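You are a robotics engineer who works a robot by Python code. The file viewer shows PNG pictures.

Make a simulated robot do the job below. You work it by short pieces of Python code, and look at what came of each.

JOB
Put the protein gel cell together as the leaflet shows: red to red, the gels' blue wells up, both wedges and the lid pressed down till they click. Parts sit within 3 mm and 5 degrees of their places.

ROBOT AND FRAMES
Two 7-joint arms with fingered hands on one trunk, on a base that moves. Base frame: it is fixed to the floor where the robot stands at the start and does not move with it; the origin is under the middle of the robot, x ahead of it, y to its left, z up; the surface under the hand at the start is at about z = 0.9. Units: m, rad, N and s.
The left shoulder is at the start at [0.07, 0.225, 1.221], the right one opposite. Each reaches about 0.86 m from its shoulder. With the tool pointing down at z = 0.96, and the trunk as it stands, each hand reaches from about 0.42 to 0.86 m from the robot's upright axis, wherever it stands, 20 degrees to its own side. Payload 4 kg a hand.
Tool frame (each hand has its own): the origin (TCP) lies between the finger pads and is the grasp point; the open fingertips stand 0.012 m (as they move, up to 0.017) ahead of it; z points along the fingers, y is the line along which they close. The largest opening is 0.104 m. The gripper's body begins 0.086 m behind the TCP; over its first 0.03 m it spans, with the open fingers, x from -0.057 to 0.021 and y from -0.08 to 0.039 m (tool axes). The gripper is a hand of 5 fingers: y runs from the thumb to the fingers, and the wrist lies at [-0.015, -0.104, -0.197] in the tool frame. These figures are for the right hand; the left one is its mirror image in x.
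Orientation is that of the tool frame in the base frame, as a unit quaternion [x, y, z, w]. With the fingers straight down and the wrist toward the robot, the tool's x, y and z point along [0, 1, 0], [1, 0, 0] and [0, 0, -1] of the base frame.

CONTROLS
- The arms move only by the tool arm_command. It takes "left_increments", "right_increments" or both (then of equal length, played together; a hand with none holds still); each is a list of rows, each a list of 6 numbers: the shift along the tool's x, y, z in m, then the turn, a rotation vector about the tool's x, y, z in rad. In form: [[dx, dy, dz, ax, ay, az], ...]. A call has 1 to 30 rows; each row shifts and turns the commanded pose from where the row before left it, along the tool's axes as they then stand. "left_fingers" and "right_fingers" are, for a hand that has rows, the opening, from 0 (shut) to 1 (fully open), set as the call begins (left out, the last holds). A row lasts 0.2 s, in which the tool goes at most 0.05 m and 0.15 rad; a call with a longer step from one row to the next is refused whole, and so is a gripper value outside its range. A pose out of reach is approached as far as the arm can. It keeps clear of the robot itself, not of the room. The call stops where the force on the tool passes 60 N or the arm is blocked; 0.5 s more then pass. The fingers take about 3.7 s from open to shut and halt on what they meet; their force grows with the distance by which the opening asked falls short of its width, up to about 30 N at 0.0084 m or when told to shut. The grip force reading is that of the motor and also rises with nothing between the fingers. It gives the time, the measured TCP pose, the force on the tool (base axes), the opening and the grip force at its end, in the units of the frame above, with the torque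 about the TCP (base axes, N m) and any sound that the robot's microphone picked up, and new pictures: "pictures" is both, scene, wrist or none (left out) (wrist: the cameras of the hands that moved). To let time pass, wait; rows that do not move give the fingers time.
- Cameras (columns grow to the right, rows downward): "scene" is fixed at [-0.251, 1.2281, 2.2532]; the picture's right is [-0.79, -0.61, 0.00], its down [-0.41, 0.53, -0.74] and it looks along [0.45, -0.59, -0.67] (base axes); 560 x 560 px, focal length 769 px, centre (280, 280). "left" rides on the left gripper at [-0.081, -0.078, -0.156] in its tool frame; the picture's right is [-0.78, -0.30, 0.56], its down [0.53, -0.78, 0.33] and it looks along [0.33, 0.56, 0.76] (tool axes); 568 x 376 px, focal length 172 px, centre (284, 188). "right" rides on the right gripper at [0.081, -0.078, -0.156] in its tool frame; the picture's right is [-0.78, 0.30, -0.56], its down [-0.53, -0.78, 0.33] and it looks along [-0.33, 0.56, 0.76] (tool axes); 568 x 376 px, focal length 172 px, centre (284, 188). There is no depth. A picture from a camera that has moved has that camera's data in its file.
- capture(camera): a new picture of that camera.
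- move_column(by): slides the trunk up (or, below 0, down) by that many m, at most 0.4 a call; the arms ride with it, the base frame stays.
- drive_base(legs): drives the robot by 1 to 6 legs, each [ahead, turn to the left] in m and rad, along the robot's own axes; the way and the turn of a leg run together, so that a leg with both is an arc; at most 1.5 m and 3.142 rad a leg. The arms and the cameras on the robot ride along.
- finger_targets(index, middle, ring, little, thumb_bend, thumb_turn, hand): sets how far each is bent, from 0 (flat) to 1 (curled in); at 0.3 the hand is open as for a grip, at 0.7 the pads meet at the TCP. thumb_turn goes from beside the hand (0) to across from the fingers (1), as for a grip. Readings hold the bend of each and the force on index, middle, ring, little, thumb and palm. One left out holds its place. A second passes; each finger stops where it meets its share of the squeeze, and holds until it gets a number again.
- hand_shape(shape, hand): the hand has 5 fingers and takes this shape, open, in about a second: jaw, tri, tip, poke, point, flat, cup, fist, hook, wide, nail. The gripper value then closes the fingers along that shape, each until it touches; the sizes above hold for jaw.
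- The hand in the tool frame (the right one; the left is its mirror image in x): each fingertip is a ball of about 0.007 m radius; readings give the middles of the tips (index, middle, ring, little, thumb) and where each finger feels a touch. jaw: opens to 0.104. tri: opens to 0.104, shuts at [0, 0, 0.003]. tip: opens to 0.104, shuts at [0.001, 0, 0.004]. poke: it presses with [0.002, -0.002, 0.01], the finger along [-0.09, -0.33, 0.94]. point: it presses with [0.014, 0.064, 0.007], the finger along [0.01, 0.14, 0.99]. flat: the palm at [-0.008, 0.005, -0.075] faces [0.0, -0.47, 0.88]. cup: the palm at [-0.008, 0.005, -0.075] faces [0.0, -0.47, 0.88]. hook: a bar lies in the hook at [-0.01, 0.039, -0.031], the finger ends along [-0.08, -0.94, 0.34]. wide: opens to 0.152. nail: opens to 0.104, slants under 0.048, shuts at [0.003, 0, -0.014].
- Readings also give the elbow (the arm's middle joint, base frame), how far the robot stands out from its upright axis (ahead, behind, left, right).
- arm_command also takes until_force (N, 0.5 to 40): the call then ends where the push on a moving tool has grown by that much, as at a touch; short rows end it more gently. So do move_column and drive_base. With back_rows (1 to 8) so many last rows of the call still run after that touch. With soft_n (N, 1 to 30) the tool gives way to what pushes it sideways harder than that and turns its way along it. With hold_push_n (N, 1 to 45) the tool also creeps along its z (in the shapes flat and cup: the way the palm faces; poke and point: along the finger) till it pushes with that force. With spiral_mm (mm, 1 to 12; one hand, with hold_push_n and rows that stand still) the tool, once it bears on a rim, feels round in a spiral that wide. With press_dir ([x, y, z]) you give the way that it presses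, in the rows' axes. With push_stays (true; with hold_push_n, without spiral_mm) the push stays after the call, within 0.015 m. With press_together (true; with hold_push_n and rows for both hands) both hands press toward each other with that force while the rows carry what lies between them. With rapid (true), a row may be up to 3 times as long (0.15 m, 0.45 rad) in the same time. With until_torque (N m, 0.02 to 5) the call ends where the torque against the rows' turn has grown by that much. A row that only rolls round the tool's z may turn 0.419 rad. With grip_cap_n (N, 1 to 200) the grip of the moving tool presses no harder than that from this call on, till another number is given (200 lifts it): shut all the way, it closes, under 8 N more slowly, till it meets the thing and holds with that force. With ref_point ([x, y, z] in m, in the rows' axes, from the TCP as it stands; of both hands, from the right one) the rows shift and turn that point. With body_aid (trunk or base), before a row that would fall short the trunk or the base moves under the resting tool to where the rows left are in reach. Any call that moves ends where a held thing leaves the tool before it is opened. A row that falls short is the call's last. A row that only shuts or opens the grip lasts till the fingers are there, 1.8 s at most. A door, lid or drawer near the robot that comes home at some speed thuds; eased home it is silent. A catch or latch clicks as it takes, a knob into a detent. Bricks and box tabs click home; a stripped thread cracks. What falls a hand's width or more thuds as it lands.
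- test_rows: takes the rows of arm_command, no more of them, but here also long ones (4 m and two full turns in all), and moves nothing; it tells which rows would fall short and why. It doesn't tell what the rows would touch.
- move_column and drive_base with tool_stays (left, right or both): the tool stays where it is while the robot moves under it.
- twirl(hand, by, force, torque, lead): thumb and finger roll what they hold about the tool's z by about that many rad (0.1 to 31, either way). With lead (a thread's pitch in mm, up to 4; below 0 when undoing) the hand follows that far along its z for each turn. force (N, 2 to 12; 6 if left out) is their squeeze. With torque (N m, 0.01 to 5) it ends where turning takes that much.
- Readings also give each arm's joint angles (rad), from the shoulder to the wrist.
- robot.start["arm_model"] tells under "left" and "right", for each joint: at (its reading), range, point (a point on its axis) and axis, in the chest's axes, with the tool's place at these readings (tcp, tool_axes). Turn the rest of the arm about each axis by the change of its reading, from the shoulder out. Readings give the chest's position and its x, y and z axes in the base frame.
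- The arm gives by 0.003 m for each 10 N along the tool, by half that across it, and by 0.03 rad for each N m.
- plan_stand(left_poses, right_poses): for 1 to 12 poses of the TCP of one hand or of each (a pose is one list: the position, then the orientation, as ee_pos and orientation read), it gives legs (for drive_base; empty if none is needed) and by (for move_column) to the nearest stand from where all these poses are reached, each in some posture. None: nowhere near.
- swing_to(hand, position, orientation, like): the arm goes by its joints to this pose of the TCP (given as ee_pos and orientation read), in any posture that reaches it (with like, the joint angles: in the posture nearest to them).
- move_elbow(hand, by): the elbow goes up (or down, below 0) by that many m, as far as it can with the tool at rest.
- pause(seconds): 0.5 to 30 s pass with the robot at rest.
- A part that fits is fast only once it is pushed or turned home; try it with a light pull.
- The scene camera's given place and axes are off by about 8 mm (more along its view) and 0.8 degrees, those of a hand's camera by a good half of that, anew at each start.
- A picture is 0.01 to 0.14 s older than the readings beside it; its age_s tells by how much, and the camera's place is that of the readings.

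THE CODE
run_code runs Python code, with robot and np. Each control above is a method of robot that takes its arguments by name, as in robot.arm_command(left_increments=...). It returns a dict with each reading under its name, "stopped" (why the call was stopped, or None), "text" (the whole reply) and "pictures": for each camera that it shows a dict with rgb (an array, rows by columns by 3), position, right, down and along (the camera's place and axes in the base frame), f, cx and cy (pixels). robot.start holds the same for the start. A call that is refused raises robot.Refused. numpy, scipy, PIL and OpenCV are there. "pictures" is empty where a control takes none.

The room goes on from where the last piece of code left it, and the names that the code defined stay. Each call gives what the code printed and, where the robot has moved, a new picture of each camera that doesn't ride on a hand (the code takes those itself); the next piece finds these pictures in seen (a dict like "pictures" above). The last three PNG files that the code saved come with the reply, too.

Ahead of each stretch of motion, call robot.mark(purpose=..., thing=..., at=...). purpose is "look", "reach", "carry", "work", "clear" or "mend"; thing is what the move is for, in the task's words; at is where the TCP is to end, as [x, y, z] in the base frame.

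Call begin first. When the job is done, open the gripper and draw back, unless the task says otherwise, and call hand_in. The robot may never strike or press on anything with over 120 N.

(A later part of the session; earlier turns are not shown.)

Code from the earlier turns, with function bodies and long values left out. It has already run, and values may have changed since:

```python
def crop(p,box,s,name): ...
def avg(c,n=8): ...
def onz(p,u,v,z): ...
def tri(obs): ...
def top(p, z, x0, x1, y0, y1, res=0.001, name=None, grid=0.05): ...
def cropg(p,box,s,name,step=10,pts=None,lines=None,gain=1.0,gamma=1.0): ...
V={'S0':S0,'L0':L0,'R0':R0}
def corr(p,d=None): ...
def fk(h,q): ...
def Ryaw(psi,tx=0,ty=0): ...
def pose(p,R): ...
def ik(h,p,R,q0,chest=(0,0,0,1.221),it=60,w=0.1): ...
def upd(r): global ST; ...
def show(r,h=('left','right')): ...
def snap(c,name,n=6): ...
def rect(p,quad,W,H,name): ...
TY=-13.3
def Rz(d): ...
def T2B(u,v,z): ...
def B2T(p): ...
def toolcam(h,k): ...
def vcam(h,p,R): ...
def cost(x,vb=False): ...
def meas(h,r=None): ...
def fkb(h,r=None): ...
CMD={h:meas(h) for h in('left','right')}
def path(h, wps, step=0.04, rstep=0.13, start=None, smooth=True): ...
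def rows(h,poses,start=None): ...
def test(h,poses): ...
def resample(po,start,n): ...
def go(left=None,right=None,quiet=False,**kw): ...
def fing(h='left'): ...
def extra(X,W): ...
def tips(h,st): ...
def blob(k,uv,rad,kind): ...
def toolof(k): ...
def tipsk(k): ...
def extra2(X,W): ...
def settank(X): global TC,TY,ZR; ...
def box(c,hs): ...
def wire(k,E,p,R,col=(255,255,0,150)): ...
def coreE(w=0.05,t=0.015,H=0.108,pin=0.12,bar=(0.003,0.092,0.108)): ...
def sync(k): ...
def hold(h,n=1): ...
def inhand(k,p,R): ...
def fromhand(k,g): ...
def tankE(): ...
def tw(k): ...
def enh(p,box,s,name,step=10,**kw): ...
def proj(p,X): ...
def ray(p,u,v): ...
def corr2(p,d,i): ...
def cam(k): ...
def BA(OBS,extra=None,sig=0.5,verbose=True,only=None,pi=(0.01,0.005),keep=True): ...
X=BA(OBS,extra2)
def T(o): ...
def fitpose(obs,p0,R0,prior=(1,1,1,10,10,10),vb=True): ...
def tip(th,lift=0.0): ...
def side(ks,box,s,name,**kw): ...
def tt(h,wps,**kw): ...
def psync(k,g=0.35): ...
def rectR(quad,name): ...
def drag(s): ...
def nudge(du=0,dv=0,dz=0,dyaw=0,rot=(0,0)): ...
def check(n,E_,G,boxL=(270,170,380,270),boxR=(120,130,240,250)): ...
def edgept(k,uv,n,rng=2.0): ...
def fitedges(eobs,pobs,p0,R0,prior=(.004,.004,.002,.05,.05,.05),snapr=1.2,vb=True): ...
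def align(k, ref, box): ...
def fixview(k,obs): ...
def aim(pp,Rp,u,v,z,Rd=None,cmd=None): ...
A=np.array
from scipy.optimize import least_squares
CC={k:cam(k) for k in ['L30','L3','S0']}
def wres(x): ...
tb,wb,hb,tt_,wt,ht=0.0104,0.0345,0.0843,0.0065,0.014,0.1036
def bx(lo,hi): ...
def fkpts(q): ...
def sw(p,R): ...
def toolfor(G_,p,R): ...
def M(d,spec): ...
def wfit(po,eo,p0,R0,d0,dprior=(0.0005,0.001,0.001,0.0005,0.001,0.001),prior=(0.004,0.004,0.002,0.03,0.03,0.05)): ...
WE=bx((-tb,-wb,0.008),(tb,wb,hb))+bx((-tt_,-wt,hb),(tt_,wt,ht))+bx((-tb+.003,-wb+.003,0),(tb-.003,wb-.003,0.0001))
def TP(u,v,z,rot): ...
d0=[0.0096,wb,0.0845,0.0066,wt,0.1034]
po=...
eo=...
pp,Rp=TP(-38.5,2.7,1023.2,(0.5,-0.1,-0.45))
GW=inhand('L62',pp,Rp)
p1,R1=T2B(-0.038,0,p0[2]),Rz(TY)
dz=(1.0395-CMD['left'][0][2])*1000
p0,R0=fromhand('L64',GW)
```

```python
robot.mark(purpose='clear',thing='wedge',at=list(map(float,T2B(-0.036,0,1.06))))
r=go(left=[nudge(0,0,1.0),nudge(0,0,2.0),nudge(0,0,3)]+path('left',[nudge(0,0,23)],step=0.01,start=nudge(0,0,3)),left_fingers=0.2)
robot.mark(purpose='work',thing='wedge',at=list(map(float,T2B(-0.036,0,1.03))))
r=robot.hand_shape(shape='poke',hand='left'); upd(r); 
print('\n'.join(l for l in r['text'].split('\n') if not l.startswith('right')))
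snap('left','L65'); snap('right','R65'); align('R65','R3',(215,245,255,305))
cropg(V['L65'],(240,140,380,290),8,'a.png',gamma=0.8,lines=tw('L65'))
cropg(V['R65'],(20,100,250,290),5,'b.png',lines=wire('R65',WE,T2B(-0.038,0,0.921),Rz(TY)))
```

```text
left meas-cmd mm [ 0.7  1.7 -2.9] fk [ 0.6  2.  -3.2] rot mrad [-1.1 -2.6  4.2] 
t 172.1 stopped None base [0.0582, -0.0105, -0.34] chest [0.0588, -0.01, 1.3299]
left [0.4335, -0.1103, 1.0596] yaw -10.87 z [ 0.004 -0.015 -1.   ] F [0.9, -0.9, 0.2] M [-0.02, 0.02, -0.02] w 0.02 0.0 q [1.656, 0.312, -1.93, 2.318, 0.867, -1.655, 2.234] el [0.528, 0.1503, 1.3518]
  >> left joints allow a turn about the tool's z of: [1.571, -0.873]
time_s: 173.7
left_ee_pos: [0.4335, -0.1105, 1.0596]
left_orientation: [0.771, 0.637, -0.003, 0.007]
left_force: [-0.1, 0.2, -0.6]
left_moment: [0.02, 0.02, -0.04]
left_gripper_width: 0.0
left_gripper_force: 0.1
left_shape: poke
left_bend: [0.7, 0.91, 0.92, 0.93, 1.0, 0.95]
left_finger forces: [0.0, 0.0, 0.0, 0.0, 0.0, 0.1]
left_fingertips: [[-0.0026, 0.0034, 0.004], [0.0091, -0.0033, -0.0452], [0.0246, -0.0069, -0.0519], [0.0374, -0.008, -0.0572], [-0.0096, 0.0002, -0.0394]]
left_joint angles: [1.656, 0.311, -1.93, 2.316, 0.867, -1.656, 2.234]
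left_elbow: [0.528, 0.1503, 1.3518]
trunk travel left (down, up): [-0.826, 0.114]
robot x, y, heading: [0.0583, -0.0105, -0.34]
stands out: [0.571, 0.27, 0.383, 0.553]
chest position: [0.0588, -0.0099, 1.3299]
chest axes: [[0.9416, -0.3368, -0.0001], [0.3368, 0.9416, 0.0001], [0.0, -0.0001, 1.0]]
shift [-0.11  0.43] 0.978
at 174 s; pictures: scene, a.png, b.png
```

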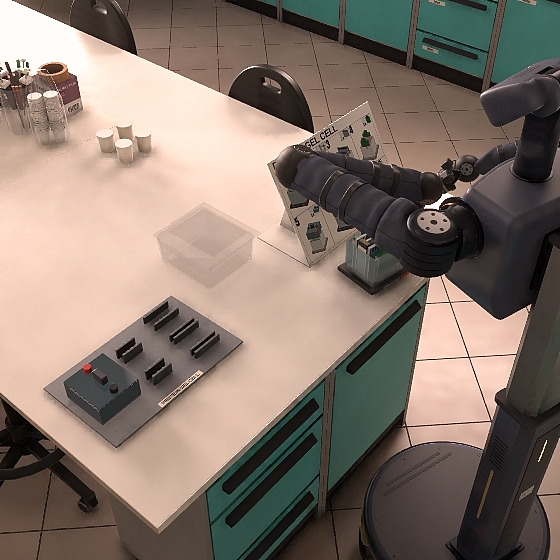

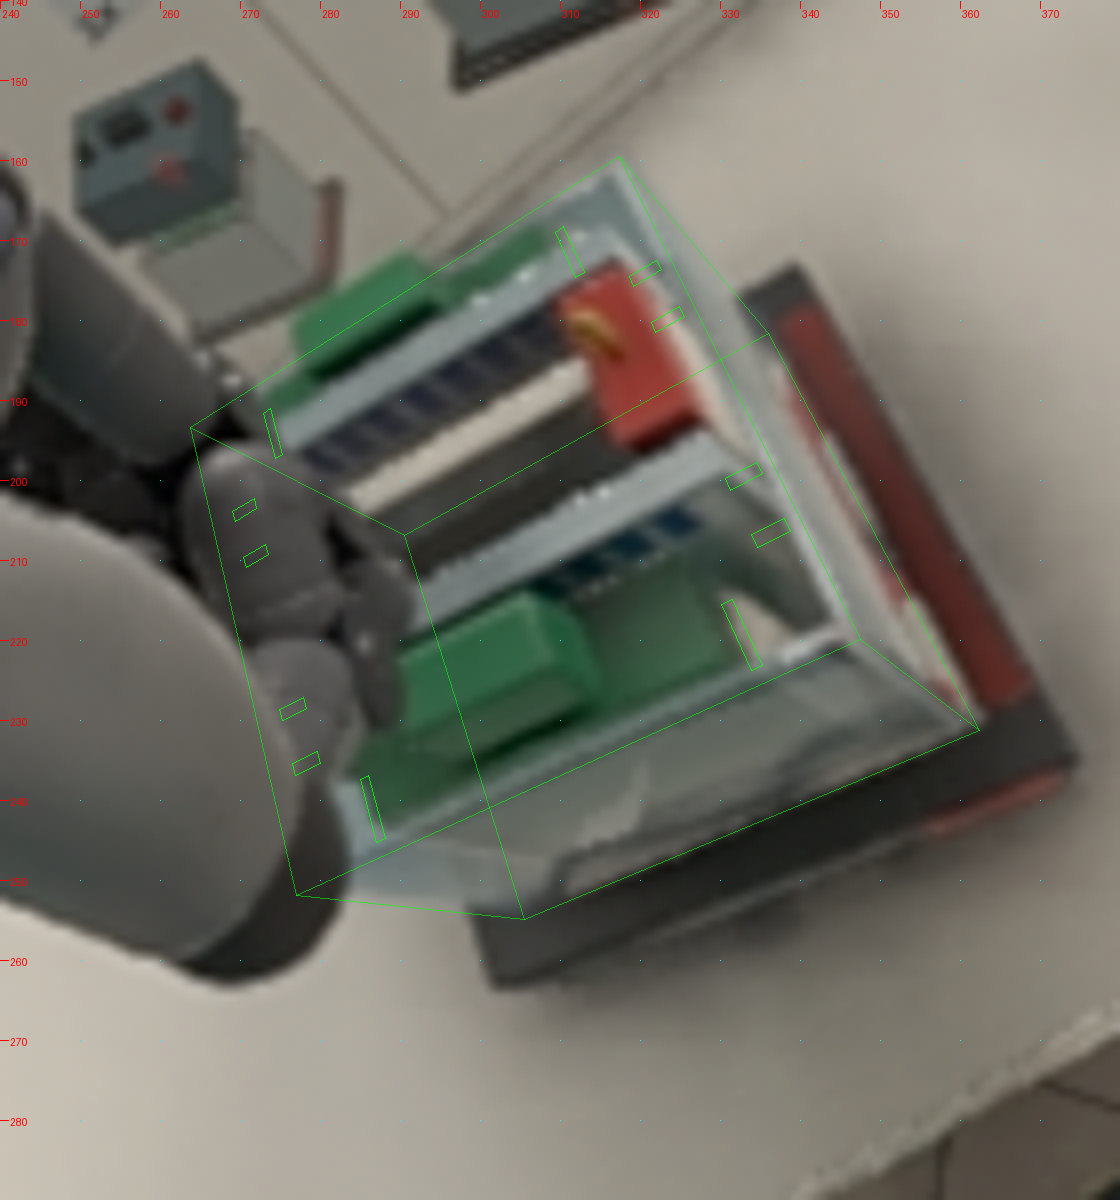

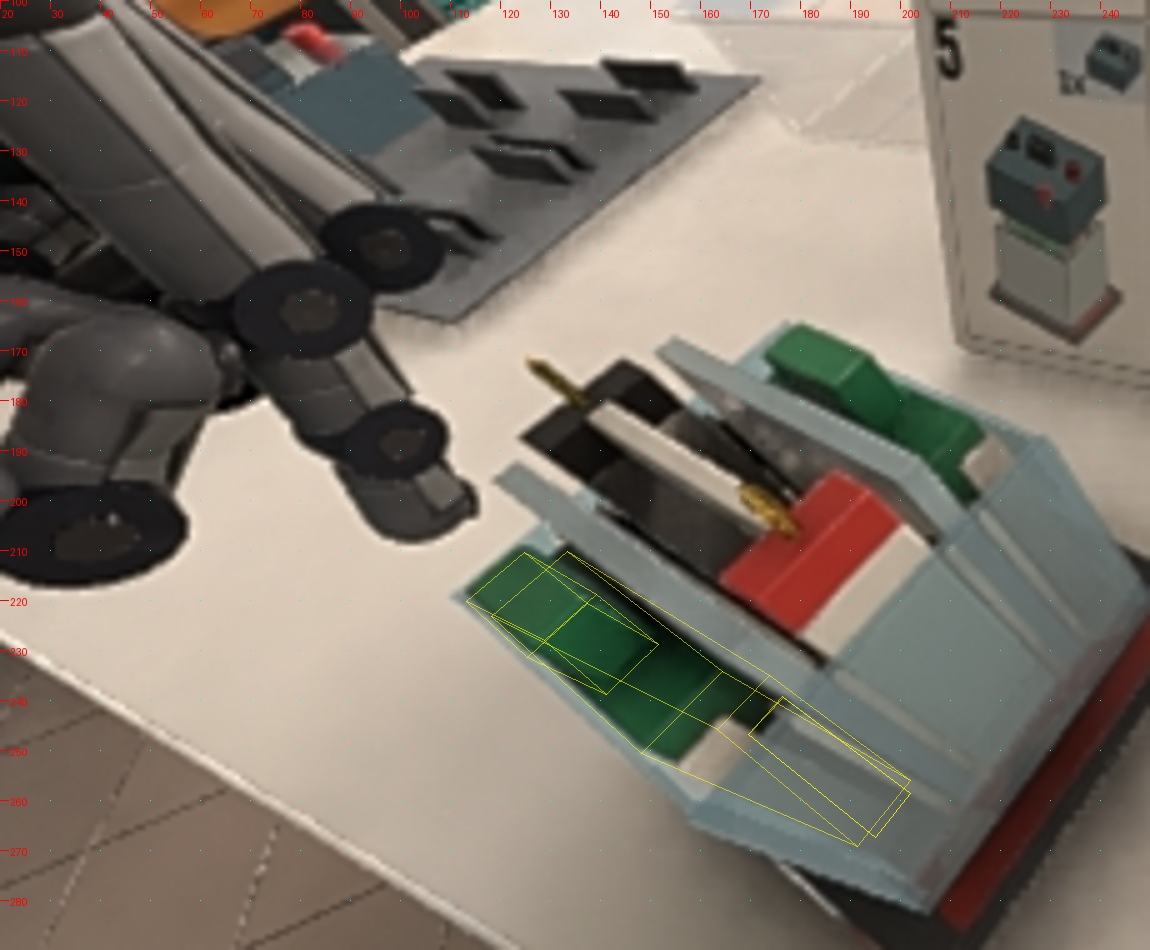

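```python
print(B2T(toolof('L65')[0]))
r=go(left=path('left',[nudge(-5,1.5,-14),nudge(-5,1.5,-29)],step=0.004),until_force=3)
snap('left','L66'); snap('right','R66'); align('R66','R3',(215,245,255,305))
cropg(V['L66'],(240,140,380,290),8,'a.png',gamma=0.8,lines=tw('L66'))
cropg(V['R66'],(80,170,200,270),9,'b.png',lines=wire('R66',WE,T2B(-0.038,0,0.921),Rz(TY)))
fing(); print(B2T(toolof('L66')[0]))
```

```text
[-3.72839316e-02 -1.69773427e-04  1.05892225e+00]
left meas-cmd mm [0.7 0.9 5.9] fk [0.2 1.3 5. ] rot mrad [-1.1 -2.6  4.2] RESET
t 175.7 stopped stopped in row 8 (left hand): the force on the tool changed by as much as was asked; the commanded pose now lies on the row's line, as far along as the tool got base [0.0583, -0.0105, -0.34] chest [0.0591, -0.0102, 1.3298]
left [0.429, -0.1084, 1.0394] yaw -10.87 z [ 0.004 -0.015 -1.   ] F [0.3, 0.3, 0.2] M [-0.03, -0.06, -0.02] w 0.0 0.1 q [1.607, 0.298, -1.97, 2.311, 0.805, -1.66, 2.26] el [0.5299, 0.144, 1.335]
  >> left joints allow a turn about the tool's z of: [1.571, -0.873]
  >> heard: snap
  >> stopped in row 8 (left hand): the force on the tool changed by as much as was asked; the commanded pose now lies on the row's line, as far along as the tool got
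shift [-0.05  0.16] 0.993
left_shape poke
left_bend [0.71, 0.93, 0.95, 0.96, 1.0, 1.0]
left_finger forces [0.0, 0.0, 0.1, 0.1, 0.0, 0.0]
left_fingertips [[-0.003, -0.0002, 0.0027], [0.01, -0.0043, -0.0473], [0.0262, -0.0066, -0.0546], [0.0373, -0.0094, -0.0614], [-0.0055, -0.0031, -0.041]]
[-4.15053002e-02  7.88907245e-04  1.03877295e+00]
at 176 s; pictures: scene, a.png, b.png
```

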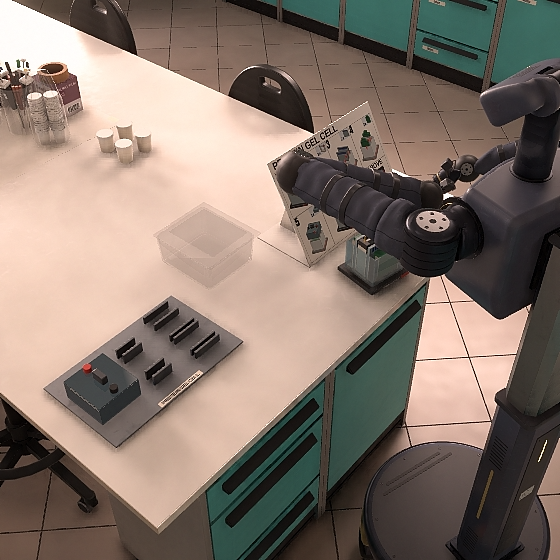

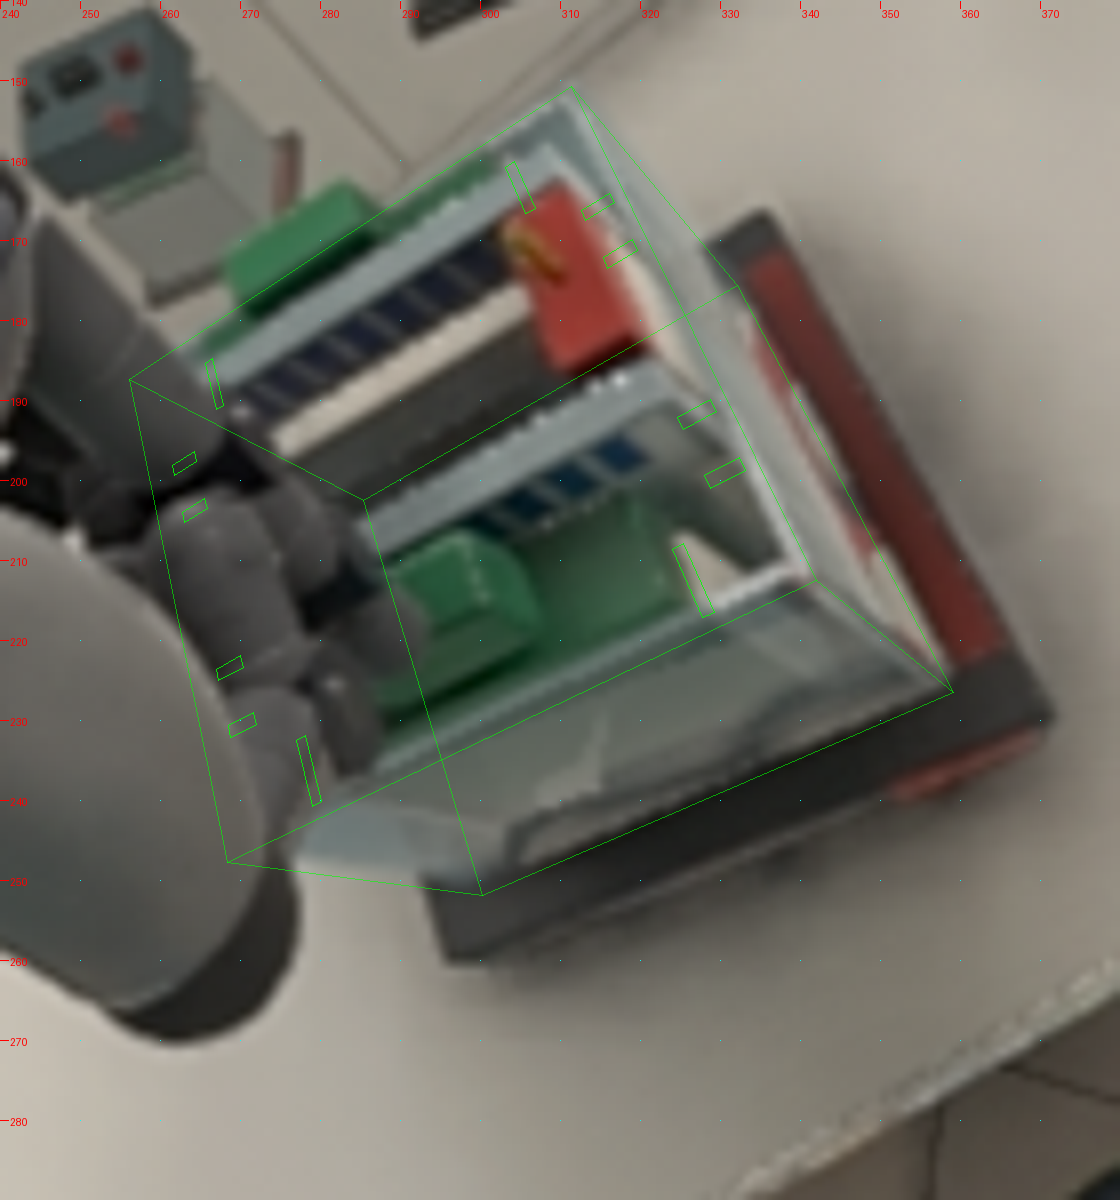

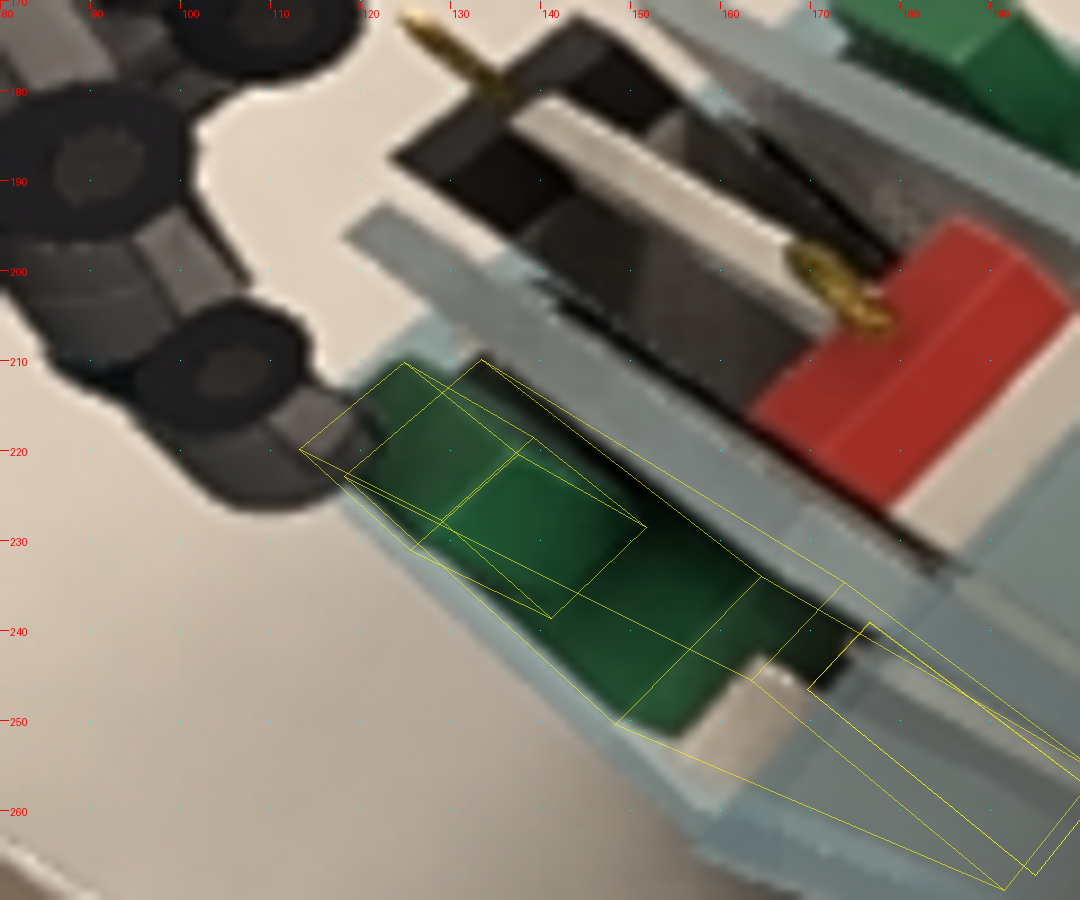

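```python
print([l for l in r['text'].split('\n') if 'heard' in l or 'stopped' in l])
robot.mark(purpose='work',thing='wedge',at=list(map(float,T2B(0.037,0.002,1.034))))
Rk=Ryaw(-11)
r=go(left=path('left',[(T2B(-0.036,0.002,1.053),Rk),(T2B(0.0,0.002,1.058),Rk),(T2B(0.032,0.002,1.055),Rk),(T2B(0.0365,0.002,1.048),Rk)],step=0.025))
snap('left','L67'); snap('right','R67'); align('R67','R3',(215,245,255,305))
print(B2T(toolof('L67')[0]))
cropg(V['L67'],(240,170,400,330),7,'a.png',gamma=0.8,lines=tw('L67'))
cropg(V['R67'],(100,110,240,270),7,'b.png',lines=wire('R67',WE,T2B(-0.038,0,0.921),Rz(TY))+wire('R67',[(A([0,0,0.1035]),A([0,0,0.14]))],T2B(0.038,0,0.921),Rz(TY)))
```

```text
['heard: snap', "stopped in row 8 (left hand): the force on the tool changed by as much as was asked; the commanded pose now lies on the row's line, as far along as the tool got"]
left meas-cmd mm [ 0.3  0.9 -1. ] fk [ 0.5  1.9 -1.6] rot mrad [-0.7  7.2  0.7] 
t 177.2 stopped None base [0.0583, -0.0105, -0.34] chest [0.0587, -0.0098, 1.3303]
left [0.5058, -0.1254, 1.047] yaw -10.96 z [-0.007 -0.001 -1.   ] F [-0.1, -0.4, -0.3] M [-0.01, 0.0, -0.01] w 0.0 0.0 q [1.653, 0.391, -1.948, 2.112, 0.85, -1.477, 2.012] el [0.5316, 0.1781, 1.3499]
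  >> left joints allow a turn about the tool's z of: [1.222, -1.222]
shift [0.04 0.3 ] 0.985
[0.03686128 0.0025598  1.04721407]
at 177 s; pictures: scene, a.png, b.png
```

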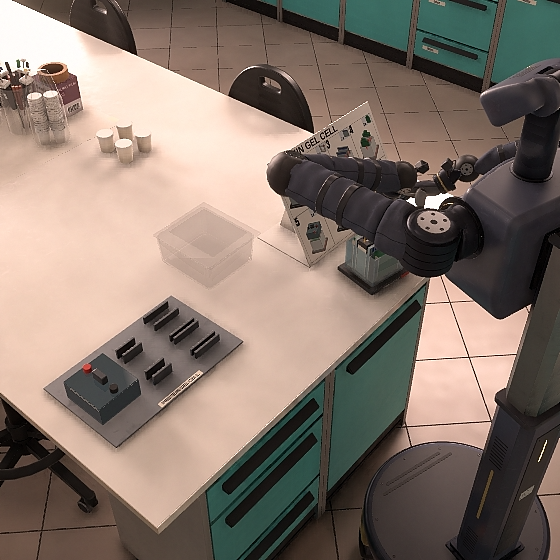

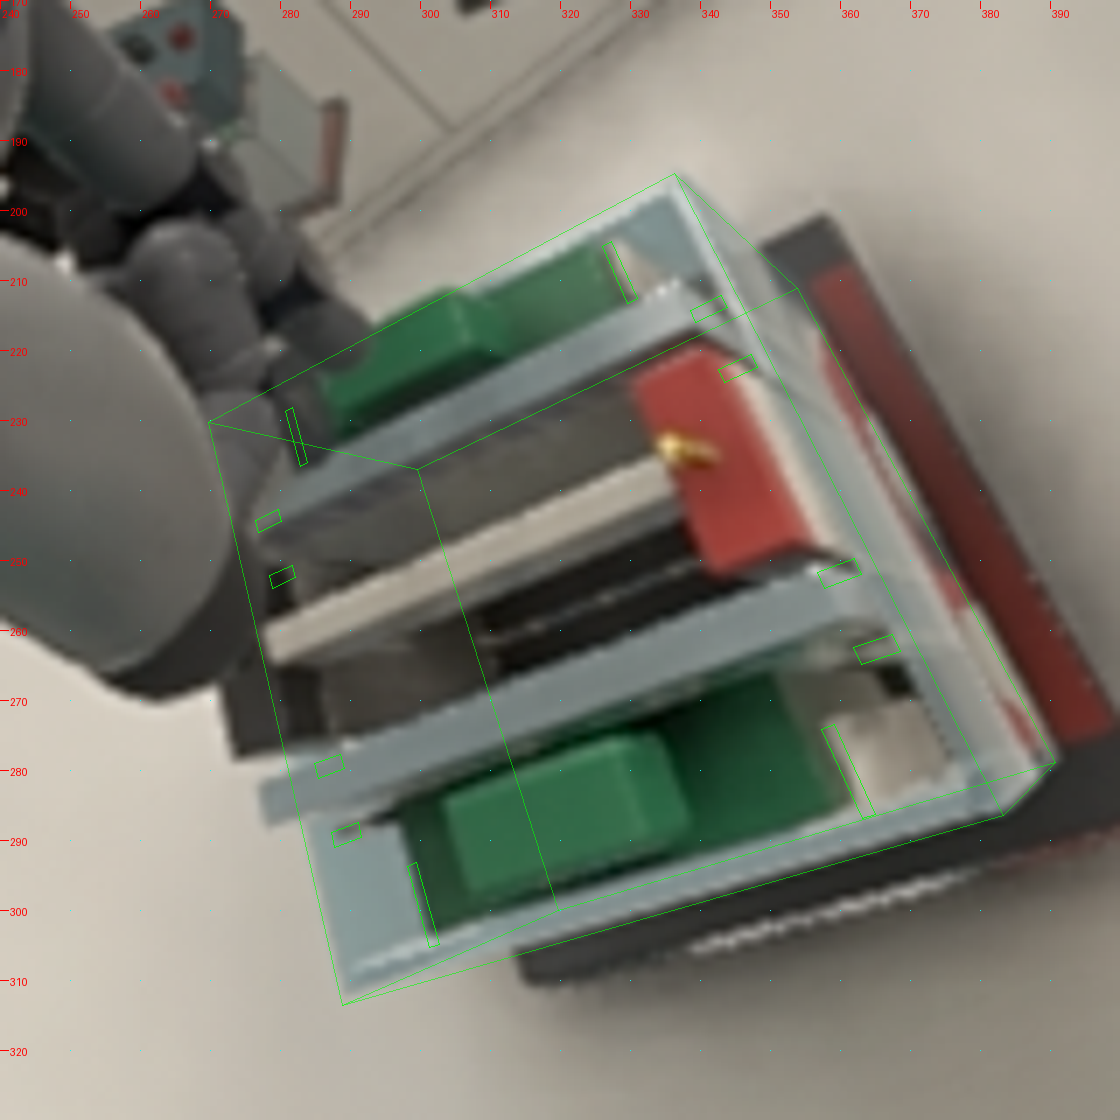

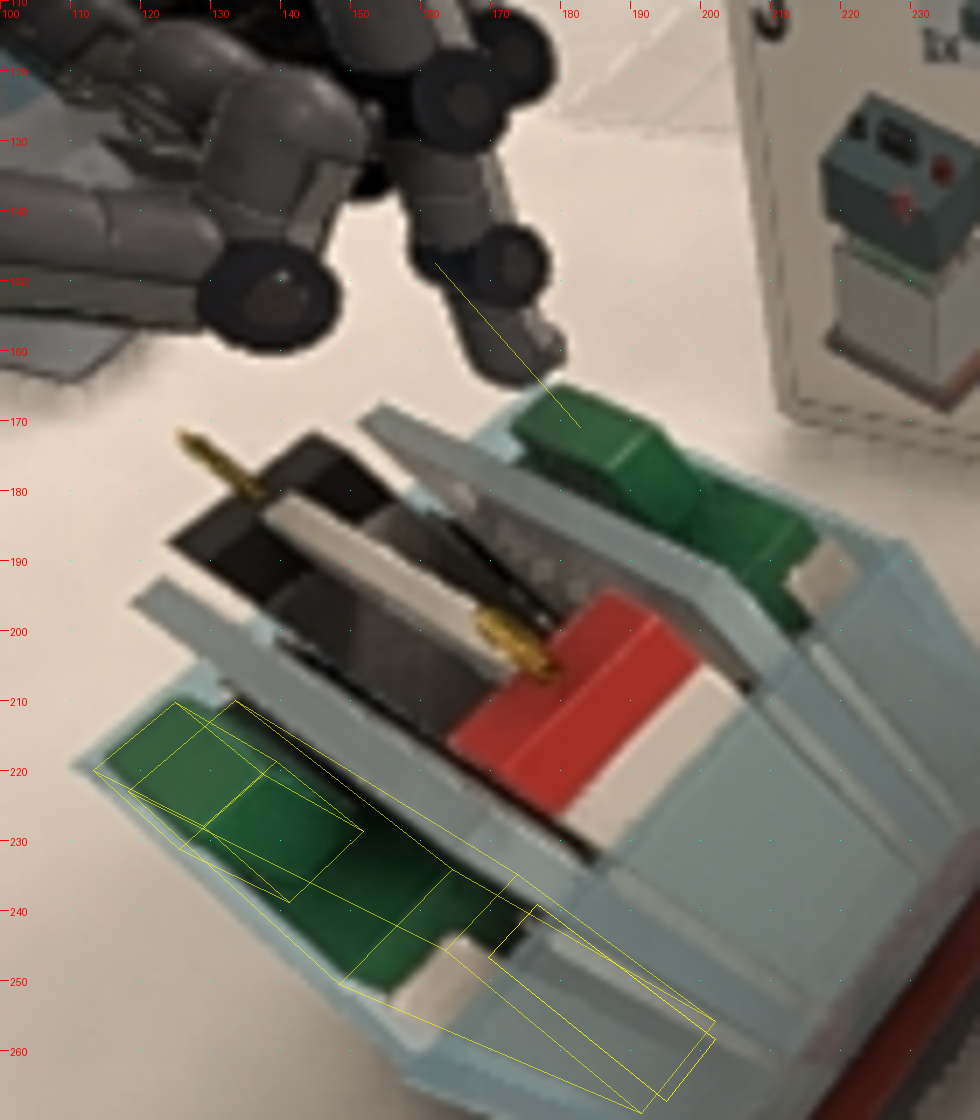

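```python
r=go(left=path('left',[nudge(-1,0,-20)],step=0.004),until_force=6)
print([l for l in r['text'].split('\n') if 'heard' in l or 'stopped' in l]); fing()
snap('right','R68'); align('R68','R3',(215,245,255,305))
cropg(V['R68'],(100,110,240,270),7,'b.png',lines=wire('R68',WE,T2B(0.038,0,0.921),Rz(TY)))
```

```text
left meas-cmd mm [ 0.7 -1.5 11.2] fk [ 0.4  0.2 10.2] rot mrad [-0.7  7.2  0.7] RESET
t 178.7 stopped stopped in row 5 (left hand): the force on the tool changed by as much as was asked; the commanded pose now lies on the row's line, as far along as the tool got base [0.0583, -0.0105, -0.34] chest [0.059, -0.0099, 1.3303]
left [0.5052, -0.1275, 1.0392] yaw -10.96 z [-0.007 -0.001 -1.   ] F [-0.4, -0.4, 0.2] M [0.01, 0.01, 0.0] w 0.0 0.1 q [1.632, 0.384, -1.955, 2.105, 0.826, -1.477, 2.021] el [0.5318, 0.1727, 1.3439]
  >> left joints allow a turn about the tool's z of: [1.222, -1.222]
  >> heard: snap
  >> stopped in row 5 (left hand): the force on the tool changed by as much as was asked; the commanded pose now lies on the row's line, as far along as the tool got
['heard: snap', "stopped in row 5 (left hand): the force on the tool changed by as much as was asked; the commanded pose now lies on the row's line, as far along as the tool got"]
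left_shape poke
left_bend [0.71, 0.93, 0.95, 0.96, 1.0, 1.0]
left_finger forces [0.0, 0.0, 0.0, 0.1, 0.0, 0.0]
left_fingertips [[-0.0035, -0.0016, 0.0017], [0.01, -0.0043, -0.0473], [0.0262, -0.0066, -0.0546], [0.0373, -0.0094, -0.0614], [-0.0055, -0.0031, -0.041]]
shift [0.04 0.24] 0.991
at 179 s; pictures: scene, b.png
```

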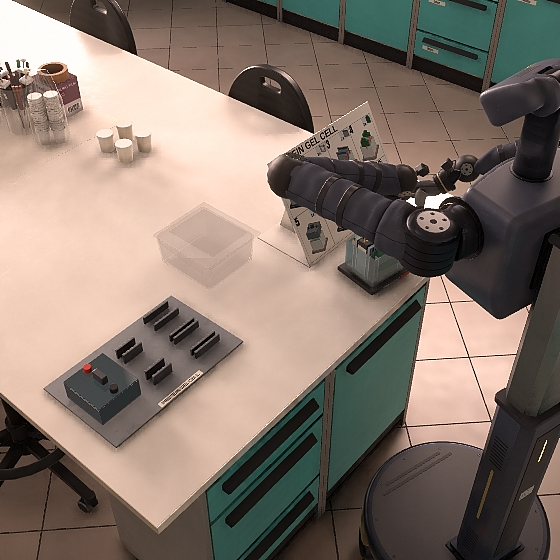

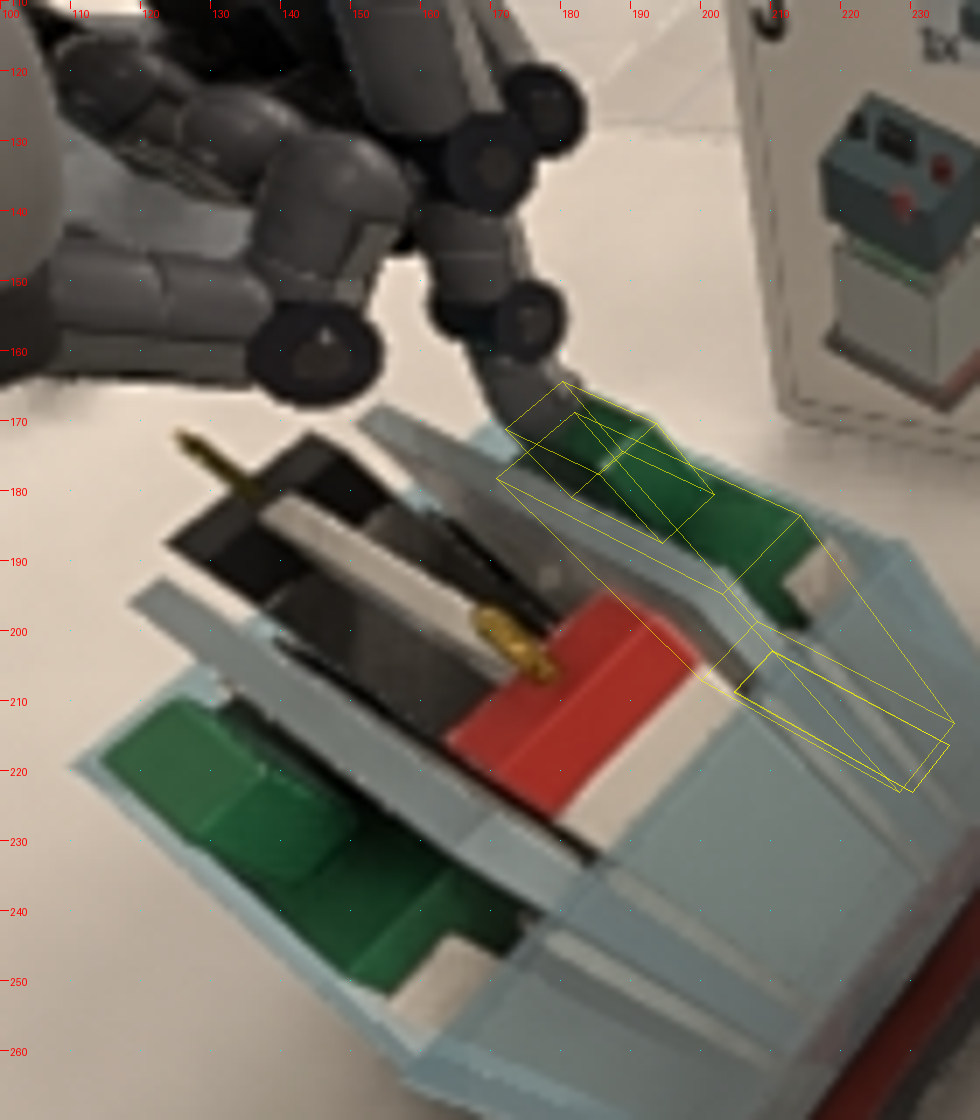

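```python
snap('scene','S68')
cropg(V['S68'],(55,345,150,432),12,'a.png',gamma=0.7)
cropg(V['L58'],(220,240,340,376),9,'b.png',gamma=0.7)
cropg(V['L5'],(215,275,300,365),12,'c.png',gamma=0.7)
```

```text
at 179 s; pictures: a.png, b.png, c.png
```

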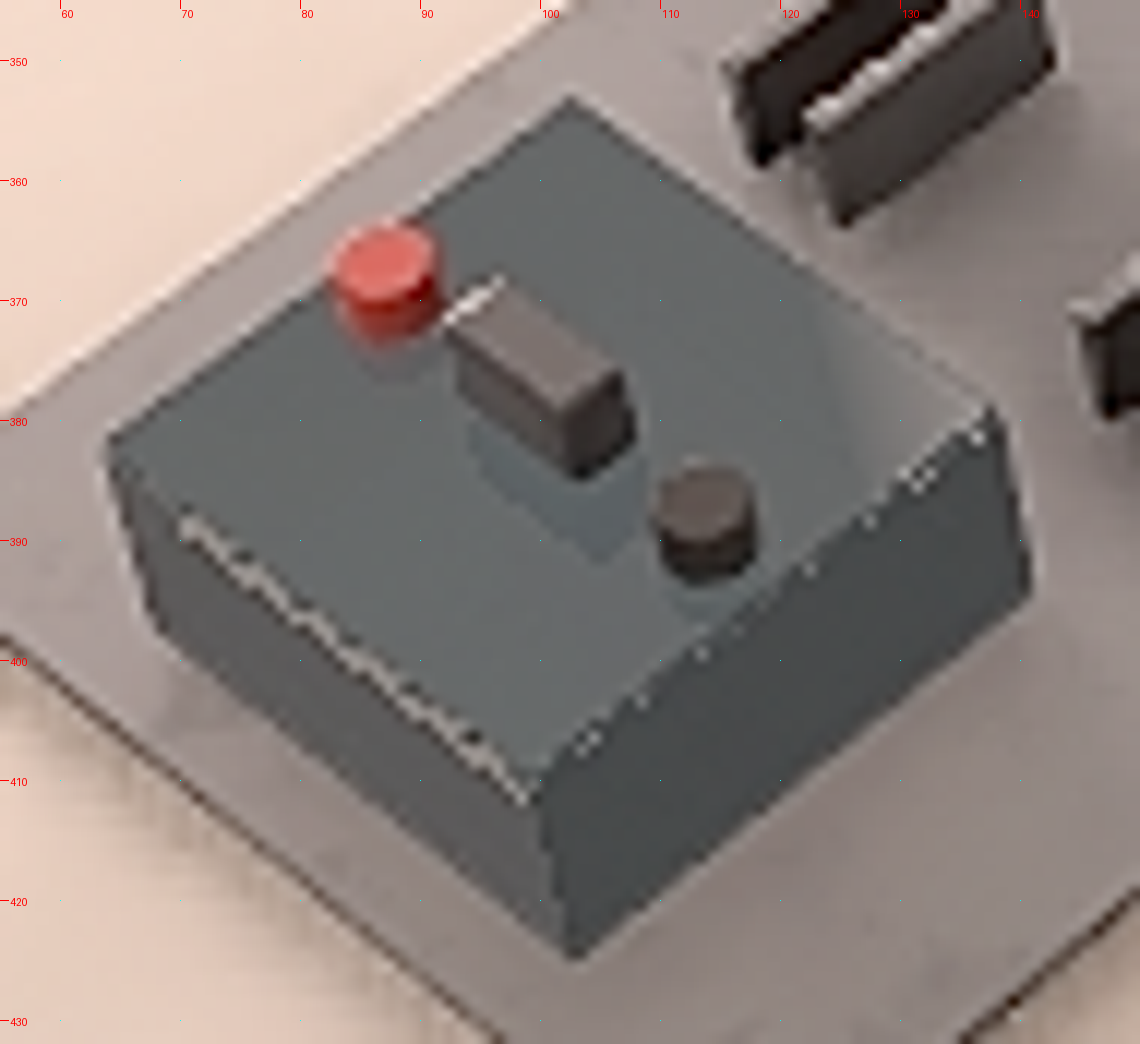

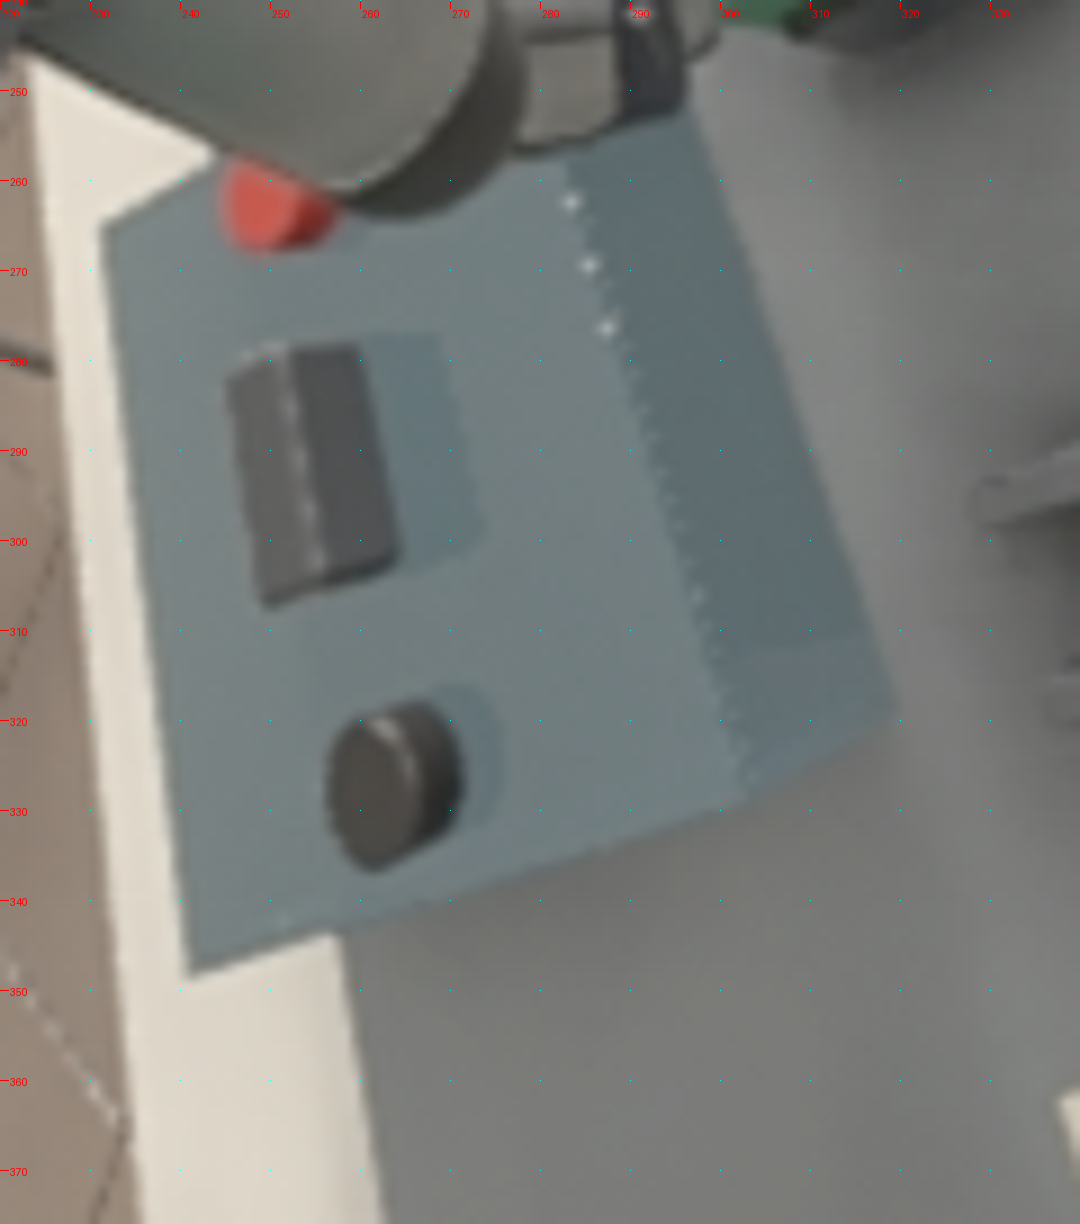

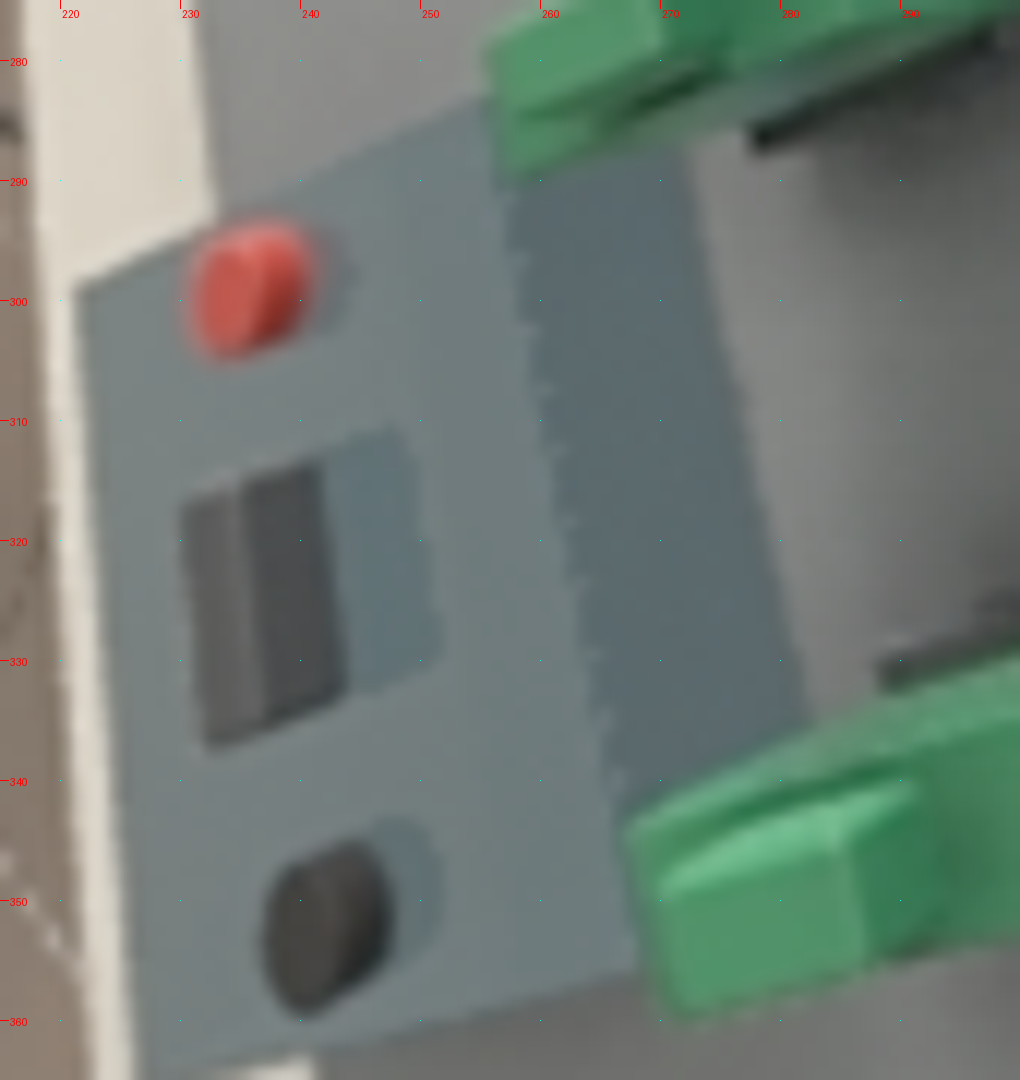

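```python
OL=[('S68','T',1,-1,(102.5,352.7)),('S68','T',1,1,(63.3,381.7)),('S68','T',-1,1,(99,411.3)),('S68','T',-1,-1,(138.3,378.5)),('S68','B',1,1,(67.3,397.3)),('S68','B',-1,1,(102.7,425.5)),('S68','B',-1,-1,(141.3,394.3)),
('S68','H',1,1,(92,371.5)),('S68','H',1,-1,(96.5,368)),('S68','H',-1,-1,(106.7,375.7)),('S68','H',-1,1,(102,379)),('S68','P',1,0,(86.8,366.7)),('S68','P',-1,0,(113.2,386.7)),
('L58','T',1,1,(231,265)),('L58','T',-1,1,(240.8,348.8)),('L58','T',-1,-1,(303.3,329)),('L58','B',-1,-1,(320.3,319.5)),('L58','H',1,1,(244.8,281.7)),('L58','H',1,-1,(251.3,278)),('L58','H',-1,-1,(255.8,303.7)),('L58','H',-1,1,(248.8,307.3)),('L58','h',1,-1,(259.7,278)),('L58','h',-1,-1,(264.8,302)),('L58','P',1,0,(248.7,262.5)),('L58','P',-1,0,(261.3,328.3)),
('L5','T',1,1,(221,299.3)),('L5','H',1,1,(229.8,316.8)),('L5','H',-1,1,(231.8,338)),('L5','H',-1,-1,(236.8,336)),('L5','P',1,0,(233.8,299.7)),('L5','P',-1,0,(240.3,353.3))]
for k in ['S68','L58','L5']: CC[k]=cam(k)
def lres(x):
    o=[]
    for k,pt,sx,sy,uv in OL:
        m={'T':[sx*x[3],sy*x[4],x[5]],'B':[sx*x[3],sy*x[4],x[11]],'H':[sx*x[6],sy*x[7],x[8]],'h':[sx*x[6],sy*x[7],x[5]],'P':[sx*x[9],0,x[10]]}[pt]
        o+=list(A(proj(CC[k],A([x[0],x[1],0])+Rz(x[2])@A(m)))[:2]-A(uv))
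    return A(o)
s=least_squares(lres,[0.745,0.59,-3,0.06,0.06,0.957,0.018,0.007,0.975,0.044,0.97,0.907]); LP=s.x
print(np.round(LP,4),np.round(s.fun,1))
```

```text
[ 0.7241  0.6023 -2.8035  0.0595  0.0557  0.962   0.0166  0.0063  0.9829
  0.0437  0.9733  0.9096] [ 0.2  0.2 -0.   0.4 -0.1 -1.4  0.   0.2  0.5  0.   0.2 -0.4  0.  -0.4
  0.   0.6  0.1  0.7 -0.1  0.5  0.1  0.6  0.2  0.6  0.1  0.3 -0.2 -0.2
  0.   0.4  0.2  0.4  0.1 -0.7  0.4 -0.1 -0.1  0.5 -0.   0.9  0.4  0.
  0.9 -0.4  0.7 -0.1  0.7 -0.8  0.1 -0.2 -1.  -0.6 -0.7 -0.1 -0.8 -0.7
 -1.2 -0.2 -0.6  0.  -1.2 -0.1]
at 179 s; pictures: none, as the robot has not moved
```

```python
LC=A([LP[0],LP[1],0.907]); RL=Rz(LP[2]+90)   # lid frame: x across (u), y along plugs with red at -y
lh=0.055; lhu,lhv=0.056,0.0595; hu,hv,hh=0.0063,0.0166,0.076
LE=bx((-lhu,-lhv,0),(lhu,lhv,lh))+bx((-hu,-hv,lh),(hu,hv,hh))
print('red dir',RL@A([0,-1,0]))
pre=A([LC[0],LC[1]+0.001,1.008]); gp=A([LC[0],LC[1]+0.001,0.975])
out=[(T2B(0.04,0.005,1.066),Ryaw(-9)),(T2B(0.055,0.06,1.082),Ryaw(0)),(T2B(0.085,0.19,1.08),Ryaw(18)),(A([0.655,0.28,1.065]),Ryaw(48)),(A([0.71,0.52,1.035]),Ryaw(80)),(pre,Ryaw(88)),(gp,Ryaw(88))]
print([round(sw(p,R),3) for p,R in out])
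tt('left',out)
from scipy.spatial.transform import Rotation as Rot
def pl(p,R): return list(map(float,p))+list(map(float,Rot.from_matrix(R).as_quat()))
print(robot.plan_stand(left_poses=[pl(gp,Ryaw(88)),pl(pre,Ryaw(88)),pl(T2B(0,0,1.125),Ryaw(-13)),pl(T2B(0,0,1.06),Ryaw(-13))])['text'])
```

```text
red dir [ 0.99880317 -0.04891035  0.        ]
[np.float64(0.348), np.float64(0.336), np.float64(0.334), np.float64(0.381), np.float64(0.543), np.float64(0.611), np.float64(0.618)]
every row is in reach
legs: [[0.0, 0.785], [0.1061, 0.0], [0.0, -0.785]]
by: 0.0
at 179 s; pictures: scene
```

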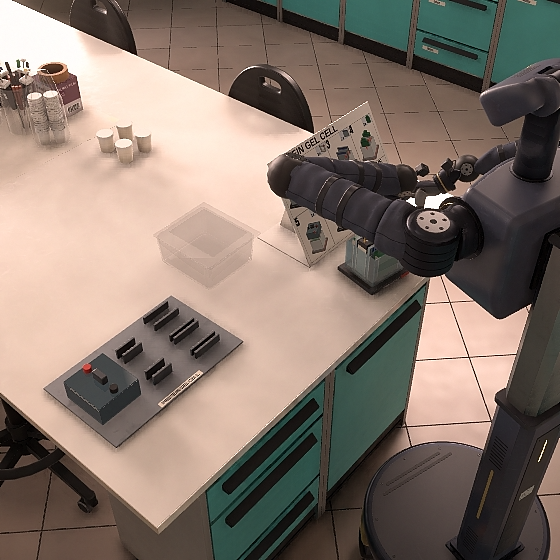

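```python
P=path('left',out[:-1],step=0.04,rstep=0.13); print(len(P))
tt('left',P+[out[-1]])
back=[(gp+A([0,0,0.04]),Ryaw(88)),(A([0.70,0.50,1.025]),Ryaw(62)),(A([0.65,0.32,1.028]),Ryaw(22)),(A([0.605,0.19,1.04]),Ryaw(2)),(T2B(0.045,0.22,1.09),Ryaw(-5)),(T2B(0.028,0.14,1.132),Ryaw(-6)),(T2B(0.008,0.06,1.136),Ryaw(-8)),(T2B(0.002,0,1.125),Ryaw(-12))]
print([round(sw(p,R),3) for p,R in back])
tt('left',out+back)
```

```text
21
every row is in reach
[np.float64(0.609), np.float64(0.508), np.float64(0.38), np.float64(0.314), np.float64(0.275), np.float64(0.269), np.float64(0.285), np.float64(0.314)]
every row is in reach
at 179 s; pictures: scene
```

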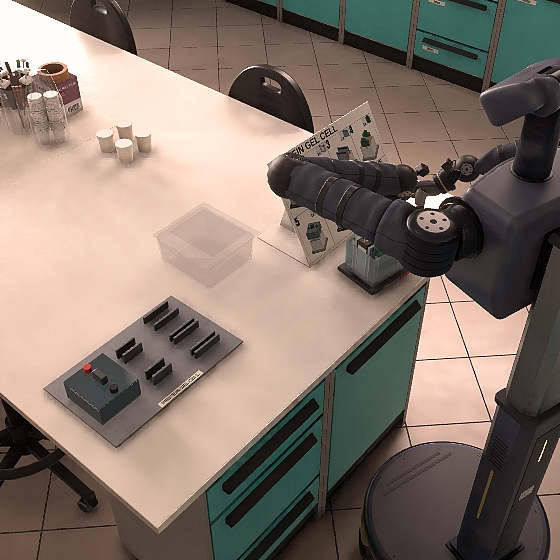

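```python
robot.mark(purpose='reach',thing='lid',at=list(map(float,gp)))
r=go(left=path('left',[(T2B(0.04,0.005,1.068),Ryaw(-9))],step=0.02),quiet=True)
r=robot.hand_shape(shape='tri',hand='left'); upd(r)
pre=A([LC[0],LC[1]+0.001,1.011])
r=go(left=path('left',out[1:-2]+[(pre,Ryaw(88))],step=0.04,rstep=0.13),left_fingers=0.33)
snap('left','L69'); snap('right','R69'); align('R69','R3',(215,245,255,305))
cropg(V['L69'],(220,150,400,320),7,'a.png',gamma=0.7,lines=wire('L69',LE,LC,RL))
cropg(V['R69'],(100,140,260,290),7,'b.png')
print(toolof('L69')[0]); fing()
```

```text
left meas-cmd mm [-1.   0.1  1.7] fk [-1.2  1.5 -0.6] rot mrad [-3.  -2.6 -1.5] 
left meas-cmd mm [-0.1  3.9  2.5] fk [-0.2  1.9  3.2] rot mrad [ 2.  -2.   0.9] 
t 185.2 stopped None base [0.0583, -0.0105, -0.34] chest [0.0587, -0.0113, 1.3313]
left [0.724, 0.6072, 1.0135] yaw 88.05 z [ 0.002  0.002 -1.   ] F [0.0, 0.6, 1.0] M [-0.03, 0.02, 0.05] w 0.035 0.1 q [1.536, 1.22, -2.1, 0.737, 1.292, -1.121, 1.611] el [0.4223, 0.4231, 1.3153]
  >> left joints allow a turn about the tool's z of: [1.047, -0.175]
shift [0.05 0.23] 0.991
[0.72389351 0.60664988 1.01339035]
left_shape tri
left_bend [0.57, 0.57, 0.95, 0.96, 0.57, 1.0]
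left_finger forces [0.0, 0.0, 0.0, 0.0, 0.1, 0.0]
left_fingertips [[-0.0094, 0.0242, 0.0037], [0.0081, 0.0248, 0.0039], [0.0251, -0.0068, -0.0569], [0.0357, -0.0093, -0.0621], [-0.0002, -0.025, 0.0031]]
at 185 s; pictures: scene, a.png, b.png
```

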